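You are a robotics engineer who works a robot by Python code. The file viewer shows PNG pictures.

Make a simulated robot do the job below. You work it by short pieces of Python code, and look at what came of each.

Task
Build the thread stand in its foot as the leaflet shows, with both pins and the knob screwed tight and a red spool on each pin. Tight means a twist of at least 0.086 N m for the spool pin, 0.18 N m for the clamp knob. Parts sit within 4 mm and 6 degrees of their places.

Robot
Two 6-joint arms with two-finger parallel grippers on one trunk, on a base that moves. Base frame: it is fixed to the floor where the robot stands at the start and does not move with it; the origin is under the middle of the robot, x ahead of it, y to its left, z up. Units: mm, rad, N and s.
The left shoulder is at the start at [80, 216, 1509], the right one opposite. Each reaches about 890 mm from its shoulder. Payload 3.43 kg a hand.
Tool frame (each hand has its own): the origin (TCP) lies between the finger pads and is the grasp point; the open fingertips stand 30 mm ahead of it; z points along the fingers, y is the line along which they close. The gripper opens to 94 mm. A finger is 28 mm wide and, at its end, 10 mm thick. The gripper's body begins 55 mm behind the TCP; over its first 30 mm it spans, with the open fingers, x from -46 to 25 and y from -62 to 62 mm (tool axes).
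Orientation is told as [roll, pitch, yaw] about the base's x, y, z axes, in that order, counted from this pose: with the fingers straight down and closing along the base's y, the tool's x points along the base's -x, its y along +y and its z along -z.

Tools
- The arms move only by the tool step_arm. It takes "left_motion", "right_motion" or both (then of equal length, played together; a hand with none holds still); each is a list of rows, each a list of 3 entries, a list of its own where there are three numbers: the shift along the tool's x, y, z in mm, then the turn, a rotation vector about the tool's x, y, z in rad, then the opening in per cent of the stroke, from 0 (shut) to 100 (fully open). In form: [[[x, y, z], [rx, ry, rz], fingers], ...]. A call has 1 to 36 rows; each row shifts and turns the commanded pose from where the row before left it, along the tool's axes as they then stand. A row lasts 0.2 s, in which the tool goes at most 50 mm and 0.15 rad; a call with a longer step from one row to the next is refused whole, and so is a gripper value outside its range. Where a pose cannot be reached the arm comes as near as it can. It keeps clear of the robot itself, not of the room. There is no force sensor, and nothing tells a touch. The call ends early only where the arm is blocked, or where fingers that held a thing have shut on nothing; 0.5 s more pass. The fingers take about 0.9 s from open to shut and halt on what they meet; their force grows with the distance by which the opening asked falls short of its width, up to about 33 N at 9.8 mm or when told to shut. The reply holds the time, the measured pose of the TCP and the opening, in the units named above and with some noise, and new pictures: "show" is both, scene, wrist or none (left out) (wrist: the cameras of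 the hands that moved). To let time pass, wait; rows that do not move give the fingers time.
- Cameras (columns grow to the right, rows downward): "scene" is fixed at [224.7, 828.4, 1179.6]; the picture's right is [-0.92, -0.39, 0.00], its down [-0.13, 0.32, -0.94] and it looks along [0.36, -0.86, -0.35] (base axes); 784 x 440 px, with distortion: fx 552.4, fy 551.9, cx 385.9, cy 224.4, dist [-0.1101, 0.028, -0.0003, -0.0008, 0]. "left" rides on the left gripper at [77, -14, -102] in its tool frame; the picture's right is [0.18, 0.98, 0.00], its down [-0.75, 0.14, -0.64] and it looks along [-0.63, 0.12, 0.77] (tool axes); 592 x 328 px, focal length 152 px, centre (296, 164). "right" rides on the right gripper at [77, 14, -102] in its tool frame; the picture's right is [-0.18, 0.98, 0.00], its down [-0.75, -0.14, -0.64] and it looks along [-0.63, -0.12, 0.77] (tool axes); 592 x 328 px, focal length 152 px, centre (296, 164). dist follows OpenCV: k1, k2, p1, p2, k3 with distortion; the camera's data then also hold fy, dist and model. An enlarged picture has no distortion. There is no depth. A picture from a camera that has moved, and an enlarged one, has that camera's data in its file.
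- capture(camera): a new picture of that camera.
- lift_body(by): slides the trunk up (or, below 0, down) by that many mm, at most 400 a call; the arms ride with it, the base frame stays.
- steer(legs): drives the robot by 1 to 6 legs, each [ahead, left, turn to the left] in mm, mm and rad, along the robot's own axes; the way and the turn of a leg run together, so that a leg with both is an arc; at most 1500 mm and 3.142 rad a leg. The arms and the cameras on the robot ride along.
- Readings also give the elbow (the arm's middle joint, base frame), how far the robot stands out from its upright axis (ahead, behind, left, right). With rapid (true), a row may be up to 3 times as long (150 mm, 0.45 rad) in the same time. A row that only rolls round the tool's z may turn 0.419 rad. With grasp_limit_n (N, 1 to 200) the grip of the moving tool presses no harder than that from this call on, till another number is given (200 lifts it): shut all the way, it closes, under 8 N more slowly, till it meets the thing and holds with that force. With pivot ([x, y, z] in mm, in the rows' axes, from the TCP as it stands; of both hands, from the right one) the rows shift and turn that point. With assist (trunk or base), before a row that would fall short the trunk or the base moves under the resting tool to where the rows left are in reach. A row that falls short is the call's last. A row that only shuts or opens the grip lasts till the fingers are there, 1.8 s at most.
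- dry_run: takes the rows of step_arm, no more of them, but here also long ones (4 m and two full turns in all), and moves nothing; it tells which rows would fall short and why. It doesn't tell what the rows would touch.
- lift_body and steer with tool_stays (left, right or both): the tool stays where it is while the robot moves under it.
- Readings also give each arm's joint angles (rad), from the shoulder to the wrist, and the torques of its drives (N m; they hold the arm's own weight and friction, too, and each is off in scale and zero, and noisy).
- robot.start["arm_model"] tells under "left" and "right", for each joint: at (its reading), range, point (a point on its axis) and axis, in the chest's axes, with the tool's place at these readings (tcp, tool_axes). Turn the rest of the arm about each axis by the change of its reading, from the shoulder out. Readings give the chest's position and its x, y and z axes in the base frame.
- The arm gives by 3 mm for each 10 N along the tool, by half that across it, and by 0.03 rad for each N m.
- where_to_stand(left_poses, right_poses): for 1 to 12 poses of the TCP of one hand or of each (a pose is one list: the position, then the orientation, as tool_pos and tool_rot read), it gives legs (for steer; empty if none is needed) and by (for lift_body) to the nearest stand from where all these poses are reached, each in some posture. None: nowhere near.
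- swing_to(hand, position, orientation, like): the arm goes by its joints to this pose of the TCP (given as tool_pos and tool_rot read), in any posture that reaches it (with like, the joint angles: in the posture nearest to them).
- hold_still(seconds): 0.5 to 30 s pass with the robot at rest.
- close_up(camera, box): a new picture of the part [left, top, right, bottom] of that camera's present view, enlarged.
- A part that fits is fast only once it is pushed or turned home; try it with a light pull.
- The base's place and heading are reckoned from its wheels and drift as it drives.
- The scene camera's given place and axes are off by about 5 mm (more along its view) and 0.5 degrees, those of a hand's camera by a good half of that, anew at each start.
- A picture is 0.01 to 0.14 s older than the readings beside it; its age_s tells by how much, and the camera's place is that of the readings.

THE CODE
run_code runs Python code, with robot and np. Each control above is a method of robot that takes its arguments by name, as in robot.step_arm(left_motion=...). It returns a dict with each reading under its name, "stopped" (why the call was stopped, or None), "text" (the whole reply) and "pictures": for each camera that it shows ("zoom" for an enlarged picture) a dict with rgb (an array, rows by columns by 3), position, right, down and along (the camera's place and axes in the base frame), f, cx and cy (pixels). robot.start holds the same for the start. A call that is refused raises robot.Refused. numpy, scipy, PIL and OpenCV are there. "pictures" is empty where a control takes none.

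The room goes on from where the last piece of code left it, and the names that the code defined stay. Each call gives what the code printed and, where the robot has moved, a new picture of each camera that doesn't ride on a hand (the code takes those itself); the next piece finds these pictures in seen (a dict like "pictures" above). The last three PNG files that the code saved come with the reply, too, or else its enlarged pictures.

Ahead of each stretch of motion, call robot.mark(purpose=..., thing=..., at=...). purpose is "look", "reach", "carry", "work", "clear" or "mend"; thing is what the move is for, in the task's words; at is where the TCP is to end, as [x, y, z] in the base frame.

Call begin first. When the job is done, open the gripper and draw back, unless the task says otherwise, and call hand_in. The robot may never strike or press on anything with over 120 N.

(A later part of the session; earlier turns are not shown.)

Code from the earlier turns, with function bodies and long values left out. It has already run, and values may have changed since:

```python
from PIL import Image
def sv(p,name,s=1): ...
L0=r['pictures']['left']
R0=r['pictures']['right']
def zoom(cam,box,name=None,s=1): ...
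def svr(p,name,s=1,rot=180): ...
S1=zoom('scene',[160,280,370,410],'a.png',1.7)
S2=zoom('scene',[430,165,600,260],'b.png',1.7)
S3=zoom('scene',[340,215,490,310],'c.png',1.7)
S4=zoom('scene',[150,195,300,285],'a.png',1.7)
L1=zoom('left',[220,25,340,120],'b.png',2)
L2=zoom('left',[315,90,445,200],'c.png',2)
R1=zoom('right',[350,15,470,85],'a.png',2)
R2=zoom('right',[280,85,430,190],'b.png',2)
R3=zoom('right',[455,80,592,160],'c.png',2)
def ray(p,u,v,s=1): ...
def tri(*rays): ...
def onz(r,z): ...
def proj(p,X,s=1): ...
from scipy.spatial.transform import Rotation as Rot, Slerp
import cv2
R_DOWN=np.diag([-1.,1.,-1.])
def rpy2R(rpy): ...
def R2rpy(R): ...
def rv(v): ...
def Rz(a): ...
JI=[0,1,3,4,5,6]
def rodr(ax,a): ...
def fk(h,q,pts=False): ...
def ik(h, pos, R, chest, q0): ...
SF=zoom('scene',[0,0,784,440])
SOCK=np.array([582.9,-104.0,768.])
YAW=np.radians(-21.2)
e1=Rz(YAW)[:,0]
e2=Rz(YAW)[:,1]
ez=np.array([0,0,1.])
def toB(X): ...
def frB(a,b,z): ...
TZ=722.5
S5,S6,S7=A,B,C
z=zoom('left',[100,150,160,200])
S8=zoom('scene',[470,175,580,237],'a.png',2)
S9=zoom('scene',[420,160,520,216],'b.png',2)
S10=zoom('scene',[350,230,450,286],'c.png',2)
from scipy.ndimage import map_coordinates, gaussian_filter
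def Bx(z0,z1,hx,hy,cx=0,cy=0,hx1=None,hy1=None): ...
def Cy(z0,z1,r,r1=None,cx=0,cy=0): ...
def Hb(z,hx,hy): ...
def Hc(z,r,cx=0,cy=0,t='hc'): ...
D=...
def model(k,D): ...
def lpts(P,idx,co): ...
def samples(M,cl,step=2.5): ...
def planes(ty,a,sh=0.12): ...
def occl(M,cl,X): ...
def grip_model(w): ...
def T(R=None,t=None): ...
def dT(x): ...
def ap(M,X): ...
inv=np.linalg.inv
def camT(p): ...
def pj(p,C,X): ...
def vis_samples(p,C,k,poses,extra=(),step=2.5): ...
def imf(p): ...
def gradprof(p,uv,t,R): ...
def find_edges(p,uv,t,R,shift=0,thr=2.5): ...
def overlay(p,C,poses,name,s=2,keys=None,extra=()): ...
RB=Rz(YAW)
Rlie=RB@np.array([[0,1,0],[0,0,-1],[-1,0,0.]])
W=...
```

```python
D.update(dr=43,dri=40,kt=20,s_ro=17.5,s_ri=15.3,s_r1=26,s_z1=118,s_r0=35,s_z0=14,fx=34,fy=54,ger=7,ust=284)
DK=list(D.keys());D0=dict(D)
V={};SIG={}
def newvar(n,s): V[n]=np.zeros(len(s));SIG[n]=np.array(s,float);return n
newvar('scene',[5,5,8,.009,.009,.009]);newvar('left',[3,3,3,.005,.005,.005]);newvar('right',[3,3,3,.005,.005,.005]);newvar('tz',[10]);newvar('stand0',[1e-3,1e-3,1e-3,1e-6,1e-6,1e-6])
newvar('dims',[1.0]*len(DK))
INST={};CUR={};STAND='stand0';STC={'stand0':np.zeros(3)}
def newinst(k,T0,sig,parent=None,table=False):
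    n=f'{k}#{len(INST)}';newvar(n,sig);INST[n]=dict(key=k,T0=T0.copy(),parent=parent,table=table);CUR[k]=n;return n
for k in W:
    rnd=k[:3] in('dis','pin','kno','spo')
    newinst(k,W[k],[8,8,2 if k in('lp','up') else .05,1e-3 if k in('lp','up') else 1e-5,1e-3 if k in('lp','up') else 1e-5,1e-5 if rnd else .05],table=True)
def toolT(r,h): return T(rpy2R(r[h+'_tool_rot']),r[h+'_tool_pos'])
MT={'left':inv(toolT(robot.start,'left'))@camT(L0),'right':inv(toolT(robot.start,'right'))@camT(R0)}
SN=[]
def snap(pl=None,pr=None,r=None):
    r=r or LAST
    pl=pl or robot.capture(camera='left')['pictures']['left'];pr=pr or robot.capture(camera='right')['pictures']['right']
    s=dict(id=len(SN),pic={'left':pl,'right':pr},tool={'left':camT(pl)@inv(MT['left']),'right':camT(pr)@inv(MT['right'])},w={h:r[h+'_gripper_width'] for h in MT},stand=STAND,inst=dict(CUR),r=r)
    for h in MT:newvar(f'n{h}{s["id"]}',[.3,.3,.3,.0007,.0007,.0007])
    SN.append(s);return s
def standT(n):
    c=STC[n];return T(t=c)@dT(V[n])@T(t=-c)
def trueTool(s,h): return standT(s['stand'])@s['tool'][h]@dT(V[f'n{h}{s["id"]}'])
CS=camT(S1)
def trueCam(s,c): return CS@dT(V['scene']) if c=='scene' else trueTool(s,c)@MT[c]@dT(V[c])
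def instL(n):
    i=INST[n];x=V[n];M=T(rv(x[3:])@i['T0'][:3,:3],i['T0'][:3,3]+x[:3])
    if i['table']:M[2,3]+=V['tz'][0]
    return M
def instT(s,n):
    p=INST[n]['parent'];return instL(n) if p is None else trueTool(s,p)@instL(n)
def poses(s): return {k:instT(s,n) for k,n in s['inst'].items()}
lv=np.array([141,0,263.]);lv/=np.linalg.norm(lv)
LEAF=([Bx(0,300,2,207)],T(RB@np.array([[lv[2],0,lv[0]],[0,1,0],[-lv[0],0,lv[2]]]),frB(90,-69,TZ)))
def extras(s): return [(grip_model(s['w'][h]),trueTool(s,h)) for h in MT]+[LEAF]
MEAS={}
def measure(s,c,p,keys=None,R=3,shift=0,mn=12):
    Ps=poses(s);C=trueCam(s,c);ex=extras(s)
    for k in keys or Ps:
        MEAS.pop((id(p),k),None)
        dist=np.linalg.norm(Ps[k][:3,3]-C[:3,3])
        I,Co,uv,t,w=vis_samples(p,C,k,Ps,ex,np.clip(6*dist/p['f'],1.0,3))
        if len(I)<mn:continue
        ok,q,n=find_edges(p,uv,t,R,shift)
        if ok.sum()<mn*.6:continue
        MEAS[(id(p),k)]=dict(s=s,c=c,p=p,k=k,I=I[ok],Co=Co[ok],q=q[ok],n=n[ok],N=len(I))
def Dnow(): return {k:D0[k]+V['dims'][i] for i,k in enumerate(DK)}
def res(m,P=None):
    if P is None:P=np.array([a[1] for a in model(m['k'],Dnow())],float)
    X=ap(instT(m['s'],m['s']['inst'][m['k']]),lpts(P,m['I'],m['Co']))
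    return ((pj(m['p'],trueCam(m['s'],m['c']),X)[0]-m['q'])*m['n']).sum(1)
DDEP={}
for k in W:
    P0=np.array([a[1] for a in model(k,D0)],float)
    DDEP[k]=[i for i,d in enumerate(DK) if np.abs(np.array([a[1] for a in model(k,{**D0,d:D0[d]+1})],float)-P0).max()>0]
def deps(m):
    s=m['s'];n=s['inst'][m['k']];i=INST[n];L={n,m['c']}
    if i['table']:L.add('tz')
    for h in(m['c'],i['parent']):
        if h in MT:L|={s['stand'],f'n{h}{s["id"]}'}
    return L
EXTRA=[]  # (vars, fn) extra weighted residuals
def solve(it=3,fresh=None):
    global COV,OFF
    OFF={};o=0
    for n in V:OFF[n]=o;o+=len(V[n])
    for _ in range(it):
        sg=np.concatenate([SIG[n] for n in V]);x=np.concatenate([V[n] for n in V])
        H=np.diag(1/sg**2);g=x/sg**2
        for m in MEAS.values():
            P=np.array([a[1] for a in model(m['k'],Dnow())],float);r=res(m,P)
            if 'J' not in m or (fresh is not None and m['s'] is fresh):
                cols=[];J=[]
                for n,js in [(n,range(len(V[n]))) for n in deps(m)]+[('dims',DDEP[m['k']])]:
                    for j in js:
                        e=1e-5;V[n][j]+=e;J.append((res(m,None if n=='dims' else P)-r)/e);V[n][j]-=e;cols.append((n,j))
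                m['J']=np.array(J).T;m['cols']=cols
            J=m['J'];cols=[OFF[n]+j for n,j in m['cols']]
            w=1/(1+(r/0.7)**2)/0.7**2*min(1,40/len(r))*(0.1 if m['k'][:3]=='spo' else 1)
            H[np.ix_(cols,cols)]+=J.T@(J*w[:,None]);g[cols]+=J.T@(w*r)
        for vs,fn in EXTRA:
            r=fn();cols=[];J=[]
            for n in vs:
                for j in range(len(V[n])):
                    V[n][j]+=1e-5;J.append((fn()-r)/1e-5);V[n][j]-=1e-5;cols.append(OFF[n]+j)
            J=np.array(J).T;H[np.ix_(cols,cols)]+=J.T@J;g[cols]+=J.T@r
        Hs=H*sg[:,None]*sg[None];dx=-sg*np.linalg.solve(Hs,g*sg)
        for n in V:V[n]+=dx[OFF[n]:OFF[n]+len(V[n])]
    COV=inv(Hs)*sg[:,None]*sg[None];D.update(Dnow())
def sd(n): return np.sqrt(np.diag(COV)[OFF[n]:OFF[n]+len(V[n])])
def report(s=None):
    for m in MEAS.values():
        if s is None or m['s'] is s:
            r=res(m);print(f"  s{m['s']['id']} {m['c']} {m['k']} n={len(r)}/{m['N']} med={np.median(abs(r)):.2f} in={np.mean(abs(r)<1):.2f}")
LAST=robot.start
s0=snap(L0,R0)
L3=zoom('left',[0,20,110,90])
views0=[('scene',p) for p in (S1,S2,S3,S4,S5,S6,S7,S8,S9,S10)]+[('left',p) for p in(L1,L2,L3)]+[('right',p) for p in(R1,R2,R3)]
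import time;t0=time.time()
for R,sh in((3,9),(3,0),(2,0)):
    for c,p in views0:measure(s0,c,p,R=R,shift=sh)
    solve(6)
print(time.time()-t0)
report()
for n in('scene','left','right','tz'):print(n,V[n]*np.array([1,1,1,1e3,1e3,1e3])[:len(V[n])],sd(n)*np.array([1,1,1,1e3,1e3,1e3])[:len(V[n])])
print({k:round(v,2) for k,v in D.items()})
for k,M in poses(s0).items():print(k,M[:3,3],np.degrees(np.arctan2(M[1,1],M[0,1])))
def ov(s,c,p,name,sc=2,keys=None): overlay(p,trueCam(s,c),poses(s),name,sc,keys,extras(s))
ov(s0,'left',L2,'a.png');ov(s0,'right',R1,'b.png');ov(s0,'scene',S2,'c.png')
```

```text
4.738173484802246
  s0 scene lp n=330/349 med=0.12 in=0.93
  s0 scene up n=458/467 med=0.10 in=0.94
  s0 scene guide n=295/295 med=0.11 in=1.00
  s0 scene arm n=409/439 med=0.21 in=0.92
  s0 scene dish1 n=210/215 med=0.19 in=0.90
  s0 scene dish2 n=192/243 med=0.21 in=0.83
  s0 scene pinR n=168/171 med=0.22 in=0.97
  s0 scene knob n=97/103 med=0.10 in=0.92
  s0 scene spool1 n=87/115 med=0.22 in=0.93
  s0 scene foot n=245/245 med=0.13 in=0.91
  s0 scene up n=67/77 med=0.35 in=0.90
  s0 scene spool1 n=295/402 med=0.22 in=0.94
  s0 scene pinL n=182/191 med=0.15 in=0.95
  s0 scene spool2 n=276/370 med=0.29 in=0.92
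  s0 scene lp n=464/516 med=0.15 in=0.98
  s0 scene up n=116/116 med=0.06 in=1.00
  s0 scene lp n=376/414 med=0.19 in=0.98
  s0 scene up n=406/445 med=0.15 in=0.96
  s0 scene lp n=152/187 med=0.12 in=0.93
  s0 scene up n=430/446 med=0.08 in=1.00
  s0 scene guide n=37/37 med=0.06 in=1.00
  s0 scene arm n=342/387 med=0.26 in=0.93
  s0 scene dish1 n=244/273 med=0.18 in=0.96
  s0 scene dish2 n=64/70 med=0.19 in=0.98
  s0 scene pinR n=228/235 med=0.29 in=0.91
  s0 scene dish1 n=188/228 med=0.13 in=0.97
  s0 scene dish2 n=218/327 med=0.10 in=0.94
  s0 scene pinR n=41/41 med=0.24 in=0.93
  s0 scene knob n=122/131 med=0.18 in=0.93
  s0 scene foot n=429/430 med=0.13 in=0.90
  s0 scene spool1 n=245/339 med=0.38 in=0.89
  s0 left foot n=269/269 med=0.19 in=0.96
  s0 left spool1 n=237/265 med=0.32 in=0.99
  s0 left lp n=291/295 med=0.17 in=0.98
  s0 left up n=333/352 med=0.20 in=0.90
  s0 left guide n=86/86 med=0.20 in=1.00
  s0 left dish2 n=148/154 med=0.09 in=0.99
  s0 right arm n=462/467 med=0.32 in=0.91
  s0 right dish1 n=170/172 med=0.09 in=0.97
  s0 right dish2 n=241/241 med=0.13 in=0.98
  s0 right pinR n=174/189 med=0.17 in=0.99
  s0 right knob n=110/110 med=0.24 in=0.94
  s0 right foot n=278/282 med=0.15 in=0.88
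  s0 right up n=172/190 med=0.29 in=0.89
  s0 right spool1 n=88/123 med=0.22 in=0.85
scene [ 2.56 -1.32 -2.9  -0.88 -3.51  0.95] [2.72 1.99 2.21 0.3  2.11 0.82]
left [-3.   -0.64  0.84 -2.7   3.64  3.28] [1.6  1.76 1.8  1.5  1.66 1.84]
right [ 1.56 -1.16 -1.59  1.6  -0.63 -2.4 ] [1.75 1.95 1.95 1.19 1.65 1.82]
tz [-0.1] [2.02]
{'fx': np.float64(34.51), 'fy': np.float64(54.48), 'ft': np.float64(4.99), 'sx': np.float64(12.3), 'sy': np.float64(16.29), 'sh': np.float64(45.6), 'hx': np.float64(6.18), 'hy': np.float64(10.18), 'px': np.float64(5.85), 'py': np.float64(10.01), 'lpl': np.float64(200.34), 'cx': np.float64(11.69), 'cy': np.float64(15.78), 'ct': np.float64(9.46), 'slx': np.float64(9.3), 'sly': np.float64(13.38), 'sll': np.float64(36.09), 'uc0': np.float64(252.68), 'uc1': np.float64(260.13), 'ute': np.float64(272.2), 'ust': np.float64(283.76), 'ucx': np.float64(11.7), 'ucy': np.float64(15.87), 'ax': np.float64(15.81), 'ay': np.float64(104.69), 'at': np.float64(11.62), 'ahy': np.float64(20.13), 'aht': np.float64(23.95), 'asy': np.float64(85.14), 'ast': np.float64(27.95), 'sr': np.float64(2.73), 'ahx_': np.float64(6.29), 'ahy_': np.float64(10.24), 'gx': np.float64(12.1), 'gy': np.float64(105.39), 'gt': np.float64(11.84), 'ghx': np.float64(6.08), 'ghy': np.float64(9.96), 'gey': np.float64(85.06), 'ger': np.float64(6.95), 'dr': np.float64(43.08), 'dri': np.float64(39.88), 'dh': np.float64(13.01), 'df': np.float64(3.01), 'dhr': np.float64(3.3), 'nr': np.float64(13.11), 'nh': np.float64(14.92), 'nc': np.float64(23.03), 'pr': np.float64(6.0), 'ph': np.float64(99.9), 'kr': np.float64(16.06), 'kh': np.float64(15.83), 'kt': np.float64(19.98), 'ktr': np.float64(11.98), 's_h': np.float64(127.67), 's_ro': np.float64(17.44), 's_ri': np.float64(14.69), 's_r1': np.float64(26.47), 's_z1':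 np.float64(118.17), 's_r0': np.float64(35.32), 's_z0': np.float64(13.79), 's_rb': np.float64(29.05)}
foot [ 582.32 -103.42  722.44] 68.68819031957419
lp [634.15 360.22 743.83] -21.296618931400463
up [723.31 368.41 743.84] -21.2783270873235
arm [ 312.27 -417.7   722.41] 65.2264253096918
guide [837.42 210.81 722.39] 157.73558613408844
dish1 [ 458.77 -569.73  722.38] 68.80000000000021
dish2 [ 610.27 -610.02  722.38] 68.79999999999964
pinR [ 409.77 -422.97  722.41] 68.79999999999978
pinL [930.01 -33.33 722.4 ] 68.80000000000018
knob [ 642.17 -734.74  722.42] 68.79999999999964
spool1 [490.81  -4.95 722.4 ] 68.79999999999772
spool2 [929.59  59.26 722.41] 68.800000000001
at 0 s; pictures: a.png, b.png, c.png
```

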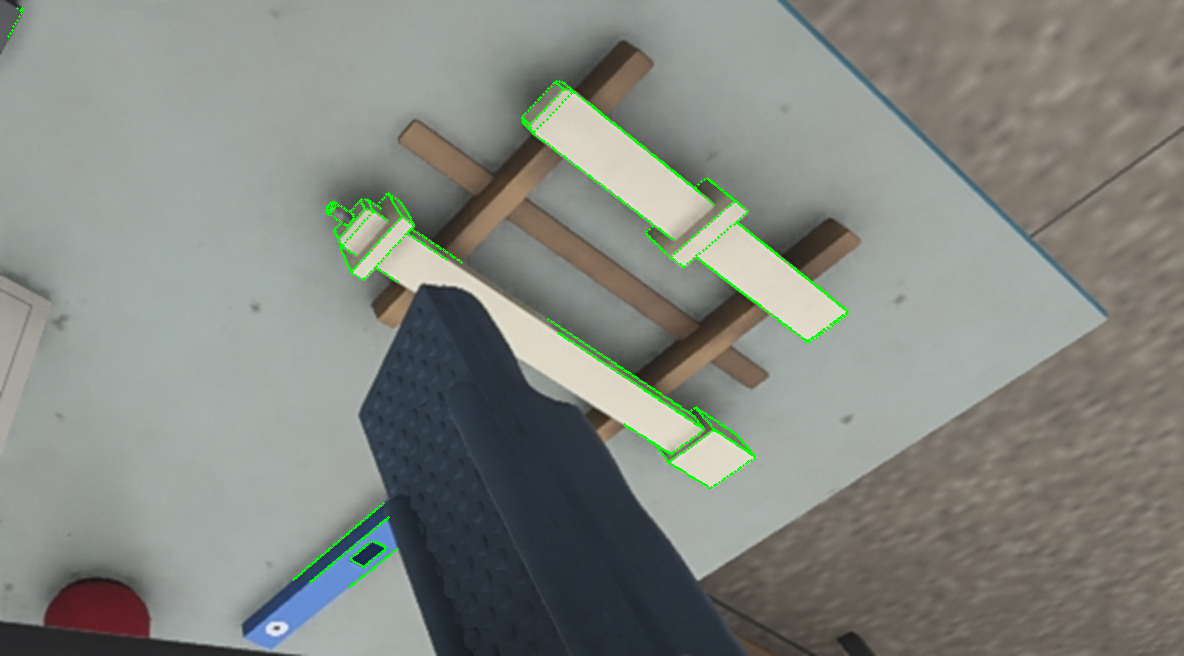

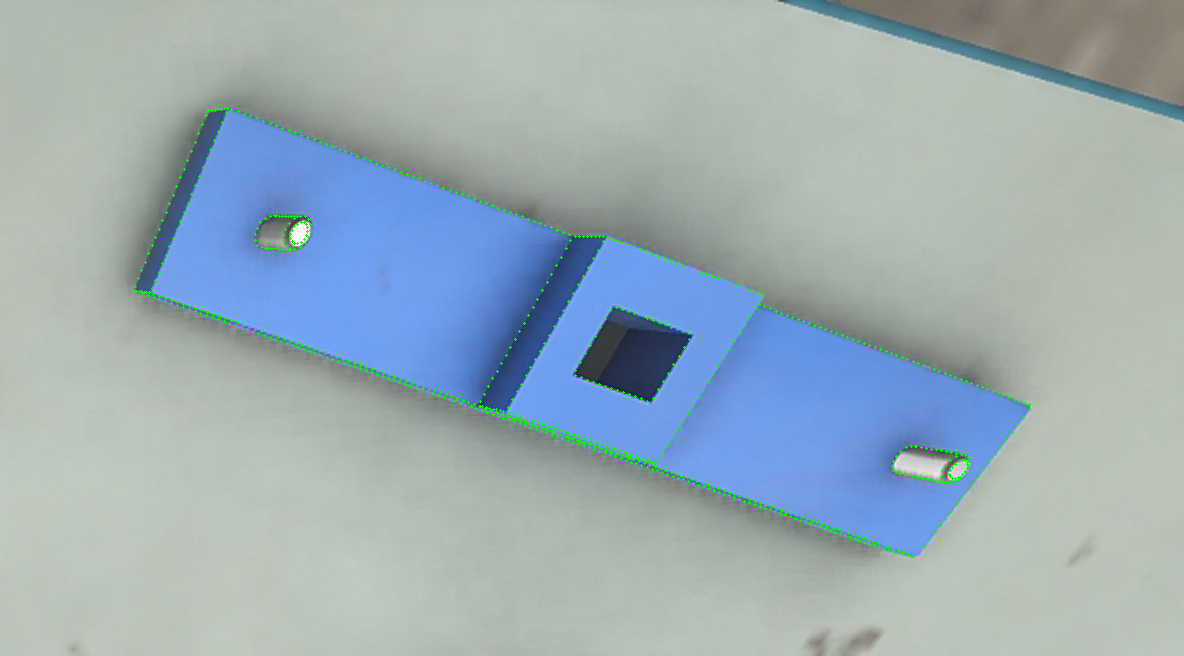

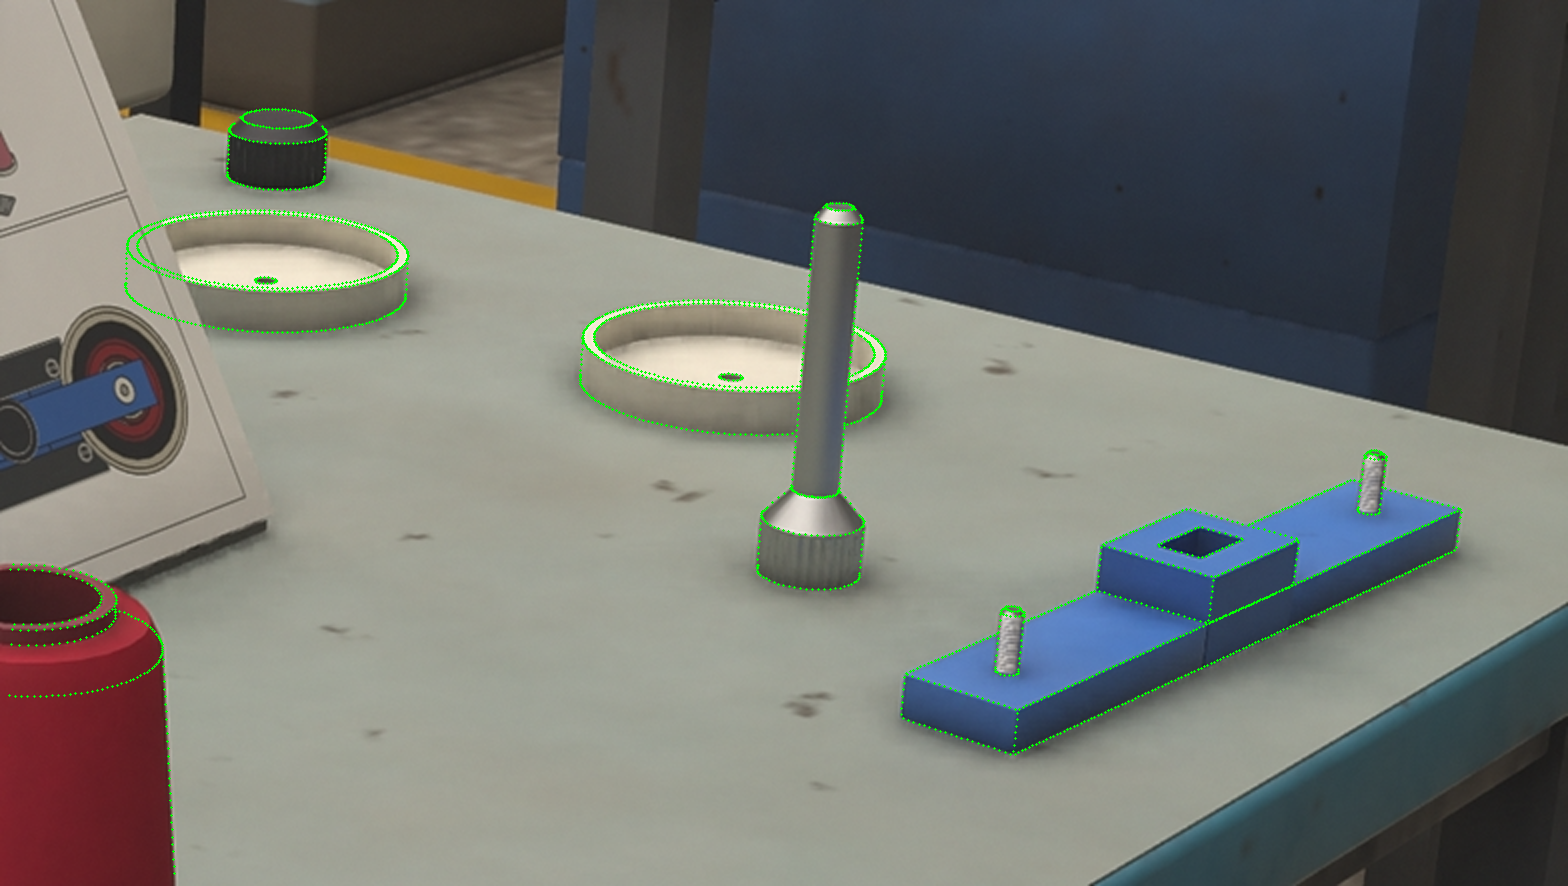

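```python
def setbench():
    global SOCK,YAW,e1,e2,RB,TZ
    F=instL(CUR['foot']);SOCK=F[:3,3].copy();TZ=SOCK[2];YAW=np.arctan2(F[1,0],F[0,0]);RB=Rz(YAW);e1=RB[:,0];e2=RB[:,1]
setbench()
for uv in[(903,568),(950,540)]:print('rail',toB(onz(ray(S6,*uv,1.7),737.7)))
for uv in[(596,634),(678,586)]:print('rail',toB(onz(ray(S5,*uv,1.7),737.7)))
for uv in[(548,700),(597,745)]:print('strip',toB(onz(ray(S7,*uv,1.7),725.5)))
CMD={h:T(R_DOWN,robot.start[h+'_tool_pos']) for h in MT};GRIP={'left':100.,'right':100.}
def ang(A,B): return np.linalg.norm(Rot.from_matrix(A[:3,:3].T@B[:3,:3]).as_rotvec())
def dense(T0,wps,v=45,w=0.135,smooth=1.0):
    # wps: T or (T, v). returns dense poses, uniform in 'row time'
    Ts=[T0];ts=[0]
    for x in wps:
        X,vv=x if isinstance(x,tuple) else (x,v)
        ts.append(ts[-1]+max(np.linalg.norm(X[:3,3]-Ts[-1][:3,3])/vv,ang(X,Ts[-1])/w,1e-2));Ts.append(X)
    pad=smooth*0.75;tt=np.linspace(-pad,ts[-1]+pad,400);tc=np.clip(tt,0,ts[-1])
    P=np.stack([np.interp(tc,ts,[X[i,3] for X in Ts]) for i in range(3)],1)
    Q=Slerp(ts,Rot.from_matrix([X[:3,:3] for X in Ts]))(tc).as_quat()
    for i in range(1,len(Q)):
        if Q[i]@Q[i-1]<0:Q[i]*=-1
    k=int(pad/(tt[1]-tt[0]));A=np.c_[P,Q]
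    if k>0:
        A=np.pad(A,((k,k),(0,0)),'edge');A=np.stack([np.convolve(A[:,i],np.ones(2*k+1)/(2*k+1),'valid') for i in range(7)],1)
    return A,tt[-1]-tt[0]
def sample(A,N):
    u=np.arange(1,N+1)/N*(len(A)-1);B=np.stack([np.interp(u,np.arange(len(A)),A[:,i]) for i in range(7)],1)
    return [T(Rot.from_quat(b[3:]).as_matrix(),b[:3]) for b in B]
def torows(T0,Ts,gs):
    rows=[]
    for X,g in zip(Ts,gs):
        d=inv(T0)@X;rows.append([d[:3,3].tolist(),Rot.from_matrix(d[:3,:3]).as_rotvec().tolist(),float(g)]);T0=X
    return rows
def plan(left=None,right=None,gl=None,gr=None,v=45,w=0.135,smooth=1.0,N=None):
    Dn={h:dense(CMD[h],x,v,w,smooth) for h,x in(('left',left),('right',right)) if x is not None}
    N=N or int(np.ceil(max(d[1] for d in Dn.values())));out={}
    for h,g in(('left',gl),('right',gr)):
        if h in Dn:out[h]=(sample(Dn[h][0],N),[GRIP[h] if g is None else g]*N)
    return out
def chest(r=None):
    r=r or LAST;return [*r['chest position'],np.arctan2(r['chest axes'][0][1],r['chest axes'][0][0])]
def check(pl,ch=None,every=3):
    ch=ch or chest()
    for h,(Ts,gs) in pl.items():
        q=np.array(LAST[h+'_joint angles']);print(h,len(Ts),'rows')
        for i,X in enumerate(Ts):
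            q,e=ik(h,X[:3,3],X[:3,:3],ch,q)
            if i%every==0 or i==len(Ts)-1 or e>1:
                P=fk(h,q,True)[2]@Rz(ch[3]).T+ch[:3]
                print(' ',i,'tcp',toB(X[:3,3]).round(),'q',q[JI],'err %.1f'%e,'elb',toB(P[3]).round(),'wr',toB(P[5]).round())
def dry(pl):
    r=robot.dry_run(**{h+'_motion':torows(CMD[h],Ts[:36],gs[:36]) for h,(Ts,gs) in pl.items()});print(r['text']);return r
LOG=[]
def status(r,hs=('left','right')):
    for h in hs:
        X=toolT(r,h);print(f"{h}: t={r['time_s']} B={toB(X[:3,3])} dev={RB.T@(X[:3,3]-CMD[h][:3,3])} drot={1e3*RB.T@Rot.from_matrix(X[:3,:3]@CMD[h][:3,:3].T).as_rotvec()} w={r[h+'_gripper_width']} q={np.array(r[h+'_joint angles'])[JI]} tq={np.array(r[h+'_joint torques'])[JI]}")
    print('  chest',r['chest position'],'stopped:',r['stopped'])
def run(pl,quiet=False,**kw):
    global LAST
    N=len(next(iter(pl.values()))[0])
    for i in range(0,N,36):
        r=robot.step_arm(**{h+'_motion':torows(CMD[h],Ts[i:i+36],gs[i:i+36]) for h,(Ts,gs) in pl.items()},**kw);LAST=r
        for h,(Ts,gs) in pl.items():CMD[h]=Ts[i:i+36][-1].copy();GRIP[h]=gs[i:i+36][-1]
        LOG.append((r,{h:CMD[h].copy() for h in CMD}))
        if r['stopped']:print(r['text']);raise RuntimeError(r['stopped'])
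    if not quiet:status(r,list(pl))
    return r
def lift(by,**kw):
    global LAST
    r=robot.lift_body(by=by,**kw);LAST=r
    for h in CMD:
        if kw.get('tool_stays') not in(h,'both'):CMD[h][2,3]+=by
    status(r);return r
def up(X,dz=0,da=0,db=0): return T(t=ez*dz+e1*da+e2*db)@X
def frame(z,y,pt,zc):
    z=np.array(z,float);y=np.array(y,float);return T(np.stack([np.cross(y,z),y,z],1),np.array(pt)-zc*z)
def pct(mm): return mm/94*100
th=np.radians(45);G_lp=frame([np.sin(th),0,-np.cos(th)],[0,1,0],[0,0,130],20)   # tool in part frame
th=np.radians(35);G_arm=frame([0,np.sin(th),-np.cos(th)],[1,0,0],[0,4,15],26)
P=poses(s0);gL=P['lp']@G_lp;gR=P['arm']@G_arm
print(gL,gR)
pl=plan(left=[up(gL,210)],right=[up(gR,210)],gl=pct(40),gr=pct(56),smooth=2)
check(pl);dry(pl)
ch=chest();ch[2]-=160
for h,X in(('left',gL),('right',gR),('left',up(P['foot'],5)@G_lp),('left',up(P['foot'],60)@G_lp),('right',up(P['foot'],215)@G_arm),('right',up(P['foot'],110)@G_arm)):
    print(h,ik(h,X[:3,3],X[:3,:3],ch,LAST[h+'_joint angles']))
```

```text
rail [-155.31  280.71  737.7 ]
rail [-154.72  270.15  737.7 ]
rail [-155.4   430.35  737.7 ]
rail [-154.83  419.67  737.7 ]
strip [-76.28 478.81 725.5 ]
strip [-86.67 478.92 725.5 ]
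[[  0.26   0.93   0.26 581.79]
 [  0.66  -0.36   0.66 225.93]
 [  0.71   0.    -0.71 758.02]
 [  0.     0.     0.     1.  ]] [[   0.34    0.91    0.24  307.7 ]
 [   0.74   -0.42    0.52 -427.61]
 [   0.57    0.     -0.82  758.71]
 [   0.      0.      0.      1.  ]]
left 19 rows
  0 tcp [ -72.   69. 1014.] q [-0.46  0.47  1.27 -0.   -1.75  0.44] err 0.0 elb [-388.   97. 1202.] wr [ -70.   68. 1219.]
  3 tcp [ -79.  104. 1008.] q [-0.43  0.5   1.19 -0.09 -1.8   0.13] err 0.0 elb [-377.  103. 1209.] wr [ -58.   85. 1211.]
  6 tcp [-88. 149. 999.] q [-0.4   0.53  1.09 -0.24 -1.81 -0.27] err 0.0 elb [-369.  109. 1215.] wr [ -50.  100. 1194.]
  9 tcp [-97. 194. 990.] q [-0.38  0.52  1.05 -0.42 -1.77 -0.66] err 0.0 elb [-372.  114. 1212.] wr [ -55.  112. 1173.]
  12 tcp [-107.  240.  981.] q [-0.35  0.46  1.06 -0.59 -1.68 -1.03] err 0.0 elb [-388.  120. 1201.] wr [ -73.  127. 1149.]
  15 tcp [-116.  285.  972.] q [-0.3   0.38  1.11 -0.74 -1.53 -1.4 ] err 0.0 elb [-416.  127. 1186.] wr [-103.  148. 1124.]
  18 tcp [-120.  307.  968.] q [-0.27  0.33  1.15 -0.79 -1.44 -1.58] err 0.0 elb [-432.  130. 1178.] wr [-120.  162. 1113.]
right 19 rows
  0 tcp [ -39. -621. 1033.] q [ 1.08  0.46  1.34 -0.   -1.81 -1.06] err 0.0 elb [-279. -414. 1202.] wr [ -38. -622. 1238.]
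  3 tcp [ -54. -589. 1023.] q [ 1.06  0.43  1.36  0.01 -1.9  -0.76] err 0.0 elb [-284. -404. 1195.] wr [ -38. -605. 1227.]
  6 tcp [ -73. -547. 1011.] q [ 1.04  0.38  1.39  0.08 -2.   -0.35] err 0.0 elb [-295. -391. 1186.] wr [ -44. -588. 1210.]
  7 tcp [ -79. -533. 1007.] q [ 1.04  0.36  1.39  0.11 -2.01 -0.21] err 3.5 elb [-300. -386. 1182.] wr [ -49. -583. 1201.]
  8 tcp [ -85. -520. 1003.] q [ 1.03  0.33  1.39  0.15 -2.01 -0.08] err 8.8 elb [-306. -381. 1179.] wr [ -54. -578. 1191.]
  9 tcp [ -91. -506.  999.] q [ 1.03  0.31  1.4   0.19 -2.01  0.06] err 12.9 elb [-313. -376. 1175.] wr [ -60. -572. 1181.]
  10 tcp [ -98. -492.  995.] q [ 1.03  0.28  1.41  0.23 -2.01  0.2 ] err 15.7 elb [-321. -370. 1171.] wr [ -69. -566. 1172.]
  11 tcp [-104. -478.  991.] q [ 1.04  0.24  1.44  0.28 -2.01  0.34] err 16.9 elb [-330. -363. 1166.] wr [ -78. -560. 1164.]
  12 tcp [-110. -464.  987.] q [ 1.04  0.21  1.47  0.33 -2.01  0.48] err 16.5 elb [-340. -355. 1162.] wr [ -89. -553. 1158.]
  13 tcp [-116. -450.  983.] q [ 1.04  0.17  1.5   0.38 -2.01  0.62] err 14.5 elb [-351. -347. 1158.] wr [-100. -546. 1152.]
  14 tcp [-123. -436.  979.] q [ 1.05  0.13  1.54  0.43 -2.01  0.75] err 10.7 elb [-362. -339. 1154.] wr [-112. -539. 1147.]
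  15 tcp [-129. -422.  975.] q [ 1.05  0.09  1.57  0.47 -2.01  0.89] err 5.3 elb [-374. -330. 1151.] wr [-125. -531. 1144.]
  18 tcp [-138. -402.  969.] q [ 1.06  0.02  1.63  0.53 -1.99  1.08] err 0.0 elb [-392. -316. 1148.] wr [-145. -519. 1137.]
right hand would fall short: row 8, 9, 10, 11, 12, 13, 15 (row 8: joint 5 at its end (1 is at the shoulder); short by 4.0 mm and 0.035 rad; another posture of the arm reaches the last pose; with assist the robot looks for a place from which the rows are in reach)
left (array([-0.27,  0.39,  0.  ,  0.9 , -0.82, -1.3 , -1.44]), np.float64(2.3372619812297006e-13))
right (array([ 1.06,  0.04,  0.  ,  1.45,  0.5 , -1.85,  0.99]), np.float64(4.040670886437531e-13))
left (array([-0.64,  0.23,  0.  ,  1.49, -0.23, -0.97,  0.32]), np.float64(3.598013242567363e-13))
left (array([-0.64,  0.25,  0.  ,  1.64, -0.21, -1.13,  0.28]), np.float64(2.9989851503582194e-13))
right (array([ 0.02,  0.35,  0.  ,  1.72,  0.58, -1.79,  2.14]), np.float64(2.871473688810088e-13))
right (array([ 0.02,  0.28,  0.  ,  1.48,  0.57, -1.53,  1.97]), np.float64(1.8085845629130672e-13))
at 0 s; pictures: scene
```

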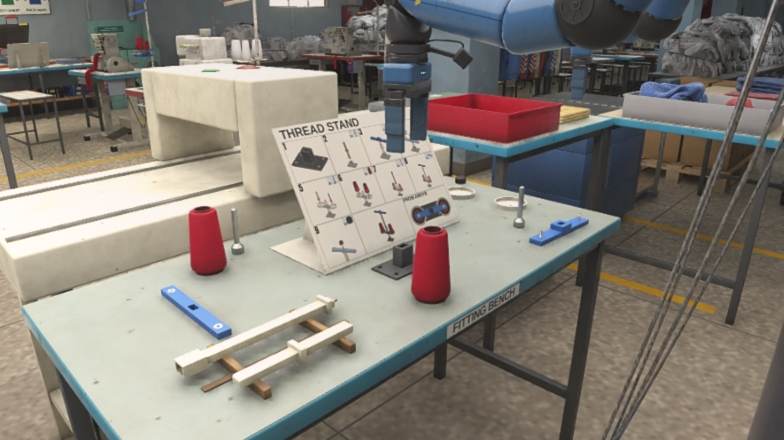

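```python
def mid(A,B,u): return T(Slerp([0,1],Rot.from_matrix([A[:3,:3],B[:3,:3]]))(u).as_matrix(),A[:3,3]*(1-u)+B[:3,3]*u)
eR=up(gR,185)
pl=plan(left=[up(gL,185)],right=[up(mid(CMD['right'],eR,.5),-32),eR],gl=pct(40),gr=pct(56),smooth=2)
r=dry(pl)
if 'fall short' not in r['text']:
    robot.mark(purpose='reach',thing='lower post (left hand) and spool arm (right hand)',at=up(gL,45)[:3,3].tolist())
    r=run(pl);print(r['text'])
    s1=snap()
    for h in MT:print(h,inv(toolT(r,h))@camT(s1['pic'][h]),s1['tool'][h][:3,3]-CMD[h][:3,3])
    sv(s1['pic']['left'],'a.png',2);sv(s1['pic']['right'],'b.png',2)
```

```text
every row is in reach
left: t=4.2 B=[-118.55  306.6   943.5 ] dev=[ 1.63 -0.04  0.48] drot=[ 1.93 -0.47  0.79] w=39.7 q=[-0.27  0.36  1.03 -0.8  -1.37 -1.51] tq=[ 1.45 14.79  8.34 -1.05  0.12 -0.08]
right: t=4.2 B=[-137.71 -401.49  943.8 ] dev=[0.3  0.34 0.09] drot=[0.28 2.44 1.9 ] w=56.0 q=[ 1.06  0.03  1.54  0.52 -1.92  1.04] tq=[ 0.66  7.74  4.27  0.77 -0.34 -0.09]
  chest [0.6, -0.0, 1508.7] stopped: None
time_s: 4.2
left_tool_pos: [583.3, 225.3, 943.5]
left_tool_rot: [0.001, 0.787, -1.941]
left_gripper_width: 39.7
left_joint angles: [-0.272, 0.36, 0.0, 1.03, -0.801, -1.374, -1.51]
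left_joint torques: [1.45, 14.79, -0.12, 8.34, -1.05, 0.12, -0.08]
left_elbow: [236.1, 172.8, 1180.1]
right_tool_pos: [308.1, -427.4, 943.8]
right_tool_rot: [-0.003, 0.611, -2.003]
right_gripper_width: 56.0
right_joint angles: [1.059, 0.03, 0.0, 1.543, 0.517, -1.92, 1.037]
right_joint torques: [0.66, 7.74, -0.16, 4.27, 0.77, -0.34, -0.09]
right_elbow: [102.9, -256.0, 1147.6]
left joints allow a turn about the tool's z of: [1.396, -4.363]
right joints allow a turn about the tool's z of: [1.92, -4.014]
trunk travel left (down, up): [-840.0, 0.0]
robot x, y, heading: [-2.5, 2.8, 0.001]
stands out: [622.0, 332.0, 304.0, 598.0]
chest position: [0.6, -0.0, 1508.7]
chest axes: [[1.0, 0.0, -0.0002], [0.0, 1.0, 0.0001], [0.0002, -0.0001, 1.0]]
left [[   0.18   -0.75   -0.63   76.06]
 [   0.98    0.14    0.12  -15.15]
 [   0.     -0.64    0.77 -101.91]
 [   0.      0.      0.      1.  ]] [ 1.7 -1.   0.7]
right [[  -0.18   -0.75   -0.63   78.67]
 [   0.98   -0.14   -0.12   15.43]
 [  -0.     -0.64    0.77 -103.17]
 [   0.      0.      0.      1.  ]] [2.31 2.23 1.81]
at 4 s; pictures: scene, a.png, b.png
```

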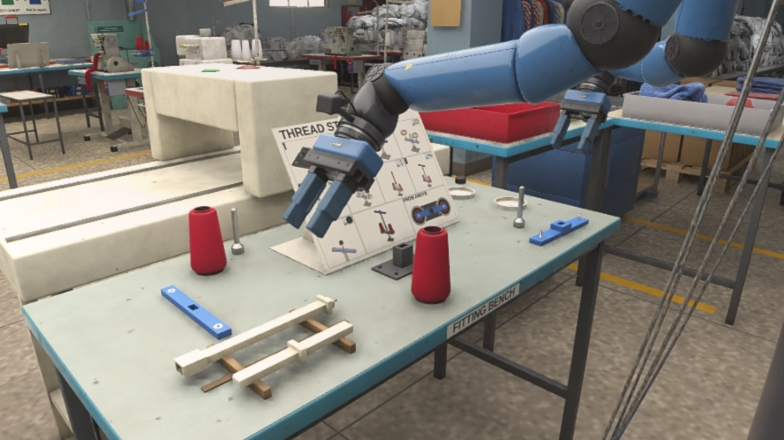

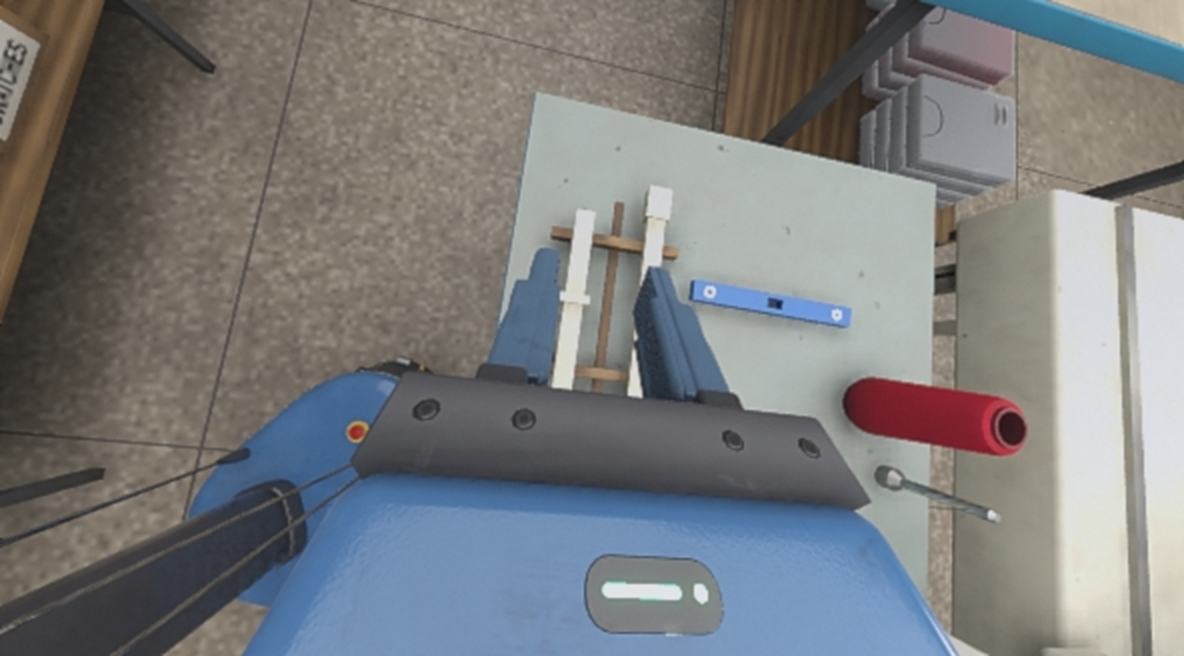

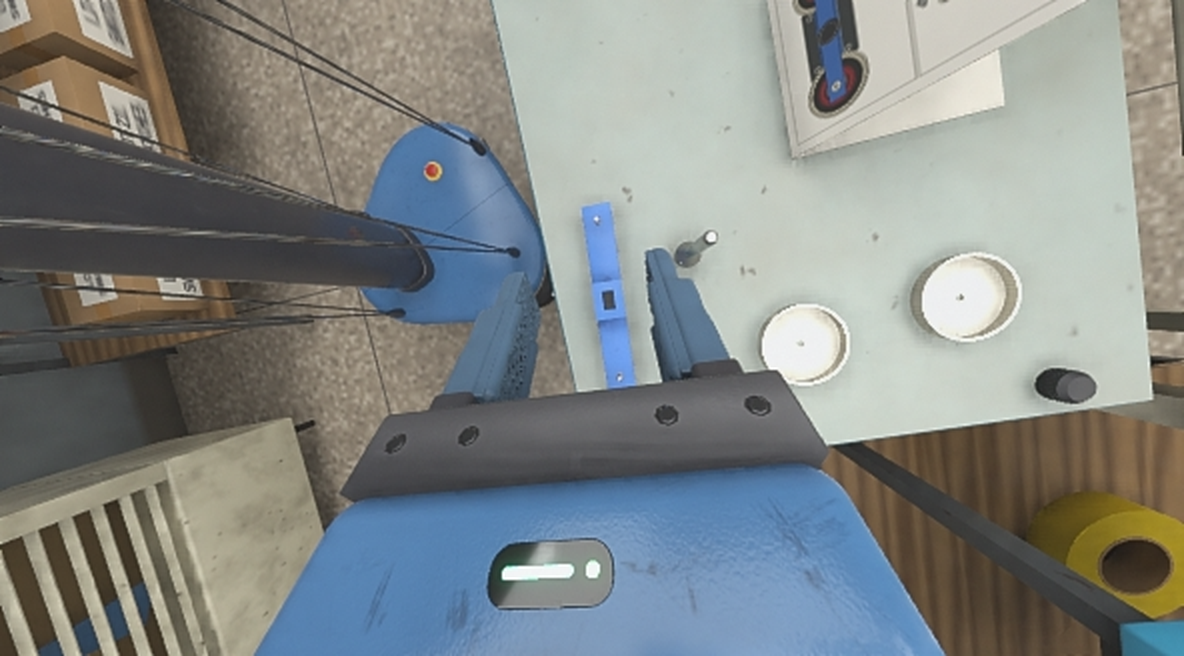

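```python
SC=robot.start['pictures']['scene']
def rawuv(s,c,X):
    C=trueCam(s,c);Y=(np.asarray(X)-C[:3,3])@C[:3,:3];Y=Y[Y[:,2]>15];x=Y[:,:2]/Y[:,2:]
    if c=='scene':
        r2=(x**2).sum(1)[:,None];x=x*(1-.1101*r2+.028*r2**2);return x*552.2+[385.9,224.4]
    return x*s['pic'][c]['f']+[296,164]
def zoomat(s,c,X,pad=6,maxz=6):
    Wd,H=(784,440) if c=='scene' else (592,328)
    uv=rawuv(s,c,X);uv=uv[(uv[:,0]>0)&(uv[:,0]<Wd)&(uv[:,1]>0)&(uv[:,1]<H)]
    if len(uv)<1:return None
    lo=uv.min(0)-pad;hi=uv.max(0)+pad;ce=(lo+hi)/2
    w=min(max(hi[0]-lo[0],(hi[1]-lo[1])*Wd/H,Wd/maxz),Wd);h=w*H/Wd
    ce=np.clip(ce,[w/2,h/2],[Wd-w/2,H-h/2])
    return zoom(c,[float(round(x,1)) for x in(ce[0]-w/2,ce[1]-h/2,ce[0]+w/2,ce[1]+h/2)])
def zoomobj(s,c,k,**kw):
    Ps=poses(s);C=trueCam(s,c);p=s['pic'][c] if c!='scene' else SF;X=[]
    for kk in([k] if isinstance(k,str) else k):
        I,Co,uv,t,w=vis_samples(p,C,kk,Ps,extras(s),3)
        if len(I):X.append(ap(Ps[kk],lpts(np.array([a[1] for a in model(kk,D)],float),I,Co)))
    if not X or sum(map(len,X))<15:return None
    return zoomat(s,c,np.concatenate(X),**kw)
def fit(s,views,shift=10,rep=True):
    views=[v for v in views if v[1] is not None]
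    for R,sh in((3,shift),(3,0),(2,0)):
        for v in views:measure(s,v[0],v[1],keys=v[2] if len(v)>2 else None,R=R,shift=sh)
        solve(5)
    s.setdefault('views',[]);s['views']+= [v for v in views if not any(v[1] is u[1] for u in s['views'])]
    if rep:report(s)
K3=np.array([1,1,1,1e3,1e3,1e3])
def cal():
    for n in('scene','left','right','tz',STAND):print(n,V[n]*K3[:len(V[n])],sd(n)*K3[:len(V[n])])
for s in SN:
    for h in MT:SIG[f'n{h}{s["id"]}']=np.array([1,1,1,.002,.002,.002])
s0['cmd']={h:T(R_DOWN,robot.start[h+'_tool_pos']) for h in MT};s1['cmd']={h:CMD[h].copy() for h in MT}
v=[('left',zoomobj(s1,'left',k)) for k in(['lp','up'],'guide','pinL')]+[('right',zoomobj(s1,'right',k)) for k in('arm','pinR','dish1',['dish2','knob'])]
fit(s1,v,14);cal()
r=lift(-140)
s2=snap();s2['cmd']={h:CMD[h].copy() for h in MT}
for h in MT:SIG[f'n{h}2']=np.array([1,1,1,.002,.002,.002])
v=[('left',zoomobj(s2,'left',k)) for k in('lp','up','guide')]+[('right',zoomobj(s2,'right',k)) for k in('arm','pinR','dish1')]
fit(s2,v,14);cal()
for s in SN:
    for h in MT:
        C=trueCam(s,h);f=lambda M:np.r_[(inv(M)@C)[:3,3],1e3*Rot.from_matrix((inv(M)@C)[:3,:3]@MT[h][:3,:3].T).as_rotvec()]
        ch=s['r']['chest position'];p,R=fk(h,s['r'][h+'_joint angles'])
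        print(s['id'],h,'pic',f(s['tool'][h]),'read',f(toolT(s['r'],h)),'cmd',f(s['cmd'][h]),'fk',f(T(R,p+ch)))
sv(s2['pic']['left'],'a.png',2);sv(s2['pic']['right'],'b.png',2)
```

```text
s1 left lp n=221/234 med=0.15 in=0.97
  s1 left up n=170/171 med=0.14 in=0.97
  s1 left guide n=185/185 med=0.10 in=1.00
  s1 left guide n=283/283 med=0.08 in=1.00
  s1 left pinL n=176/177 med=0.18 in=0.94
  s1 left spool2 n=73/87 med=0.13 in=0.90
  s1 right arm n=332/332 med=0.29 in=0.90
  s1 right dish1 n=23/28 med=0.11 in=1.00
  s1 right pinR n=110/113 med=0.17 in=0.92
  s1 right arm n=137/137 med=0.39 in=0.98
  s1 right pinR n=127/134 med=0.17 in=0.97
  s1 right dish1 n=188/193 med=0.12 in=0.98
  s1 right dish1 n=19/19 med=0.08 in=1.00
  s1 right dish2 n=235/241 med=0.09 in=0.97
  s1 right knob n=115/115 med=0.14 in=0.95
scene [ 3.96 -0.78 -1.27 -0.97 -3.61  0.99] [1.74 1.75 1.39 0.25 1.29 0.5 ]
left [-3.28 -2.11  0.99 -1.13  3.21  2.18] [0.9  0.96 1.82 1.52 1.55 1.74]
right [ 0.93 -1.74 -0.63  2.33 -1.12 -1.86] [0.92 1.09 1.7  1.49 1.46 1.73]
tz [-0.93] [1.8]
stand0 [ 0.  0. -0.  0. -0. -0.] [0. 0. 0. 0. 0. 0.]
left: t=6.5 B=[-119.99  305.61  804.8 ] dev=[ 0.19 -1.03  1.78] drot=[ 1.93 -1.17  1.08] w=39.7 q=[-0.27  0.36  1.03 -0.8  -1.38 -1.51] tq=[ 2.16 15.62  7.87 -1.01  0.15 -0.12]
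right: t=6.5 B=[-138.22 -401.58  804.5 ] dev=[-0.2   0.25  0.79] drot=[4.37 3.84 6.05] w=56.0 q=[ 1.06  0.03  1.54  0.52 -1.92  1.04] tq=[ 1.33  8.35  4.09  0.63 -0.31 -0.14]
  chest [-0.6, -0.3, 1368.6] stopped: None
  s2 left lp n=217/227 med=0.23 in=0.99
  s2 left up n=174/176 med=0.11 in=0.99
  s2 left guide n=98/98 med=0.11 in=0.99
  s2 left lp n=205/217 med=0.18 in=1.00
  s2 left up n=198/201 med=0.10 in=0.99
  s2 left guide n=248/248 med=0.09 in=1.00
  s2 left guide n=295/295 med=0.08 in=1.00
  s2 right arm n=302/302 med=0.33 in=0.95
  s2 right pinR n=142/158 med=0.17 in=0.90
  s2 right pinR n=276/287 med=0.19 in=0.85
  s2 right dish1 n=235/246 med=0.14 in=0.99
scene [ 3.56 -0.64 -1.01 -1.08 -3.28  1.19] [1.59 1.7  1.28 0.24 1.16 0.45]
left [-3.31 -2.38  0.95 -1.14  2.54  2.83] [0.8  0.86 1.79 1.31 1.28 1.54]
right [ 1.33 -1.77 -0.5   2.74 -0.9  -1.82] [0.81 1.01 1.65 1.24 1.2  1.53]
tz [-1.22] [1.76]
stand0 [ 0.  0. -0.  0. -0. -0.] [0. 0. 0. 0. 0. 0.]
0 left pic [ 75.85 -19.28 -99.39  -5.59  -0.89   0.42] read [ 75.85 -19.28 -99.39  -5.59  -0.89   0.42] cmd [ 75.83 -19.36 -99.39  -5.59  -0.89  -0.58] fk [ 77.34 -19.25 -97.99  -6.06   0.14  -0.61]
0 right pic [  77.75   16.09 -102.35    1.38    2.58   -1.3 ] read [  77.75   16.09 -102.35    1.38    2.58   -1.3 ] cmd [  77.73   16.27 -102.34    2.38    2.58   -0.29] fk [  79.61   15.61 -101.32    2.02    2.87   -0.3 ]
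1 left pic [ 76.59 -18.54 -99.11  -3.26  -0.04  -0.48] read [ 76.73 -18.26 -99.31  -4.61  -1.7    0.79] cmd [ 76.83 -16.67 -99.82  -4.39   0.23  -0.09] fk [ 75.81 -18.75 -98.81  -5.35  -0.88   1.44]
1 right pic [  76.72   15.77 -101.93    1.76    3.27    0.53] read [  79.78   16.68 -101.88    2.43    4.17   -0.14] cmd [  80.12   17.26 -101.72    5.54    4.31   -0.28] fk [  79.48   16.96 -101.89    2.58    1.81   -0.17]
2 left pic [ 77.15 -19.36 -99.58  -3.68  -0.52   1.66] read [ 77.48 -17.31 -98.74  -3.06  -2.15   0.07] cmd [  77.79  -17.25 -100.87   -3.13   -0.22   -1.52] fk [ 77.63 -16.89 -99.52  -6.39  -1.6   -0.28]
2 right pic [  76.71   16.75 -103.06    1.13    3.63   -1.79] read [  80.31   17.14 -102.14   -1.03    0.72    0.36] cmd [  80.59   17.41 -102.86    5.8     4.85   -2.24] fk [  80.04   17.77 -101.91    1.67    2.59    0.08]
at 6 s; pictures: scene, a.png, b.png
```

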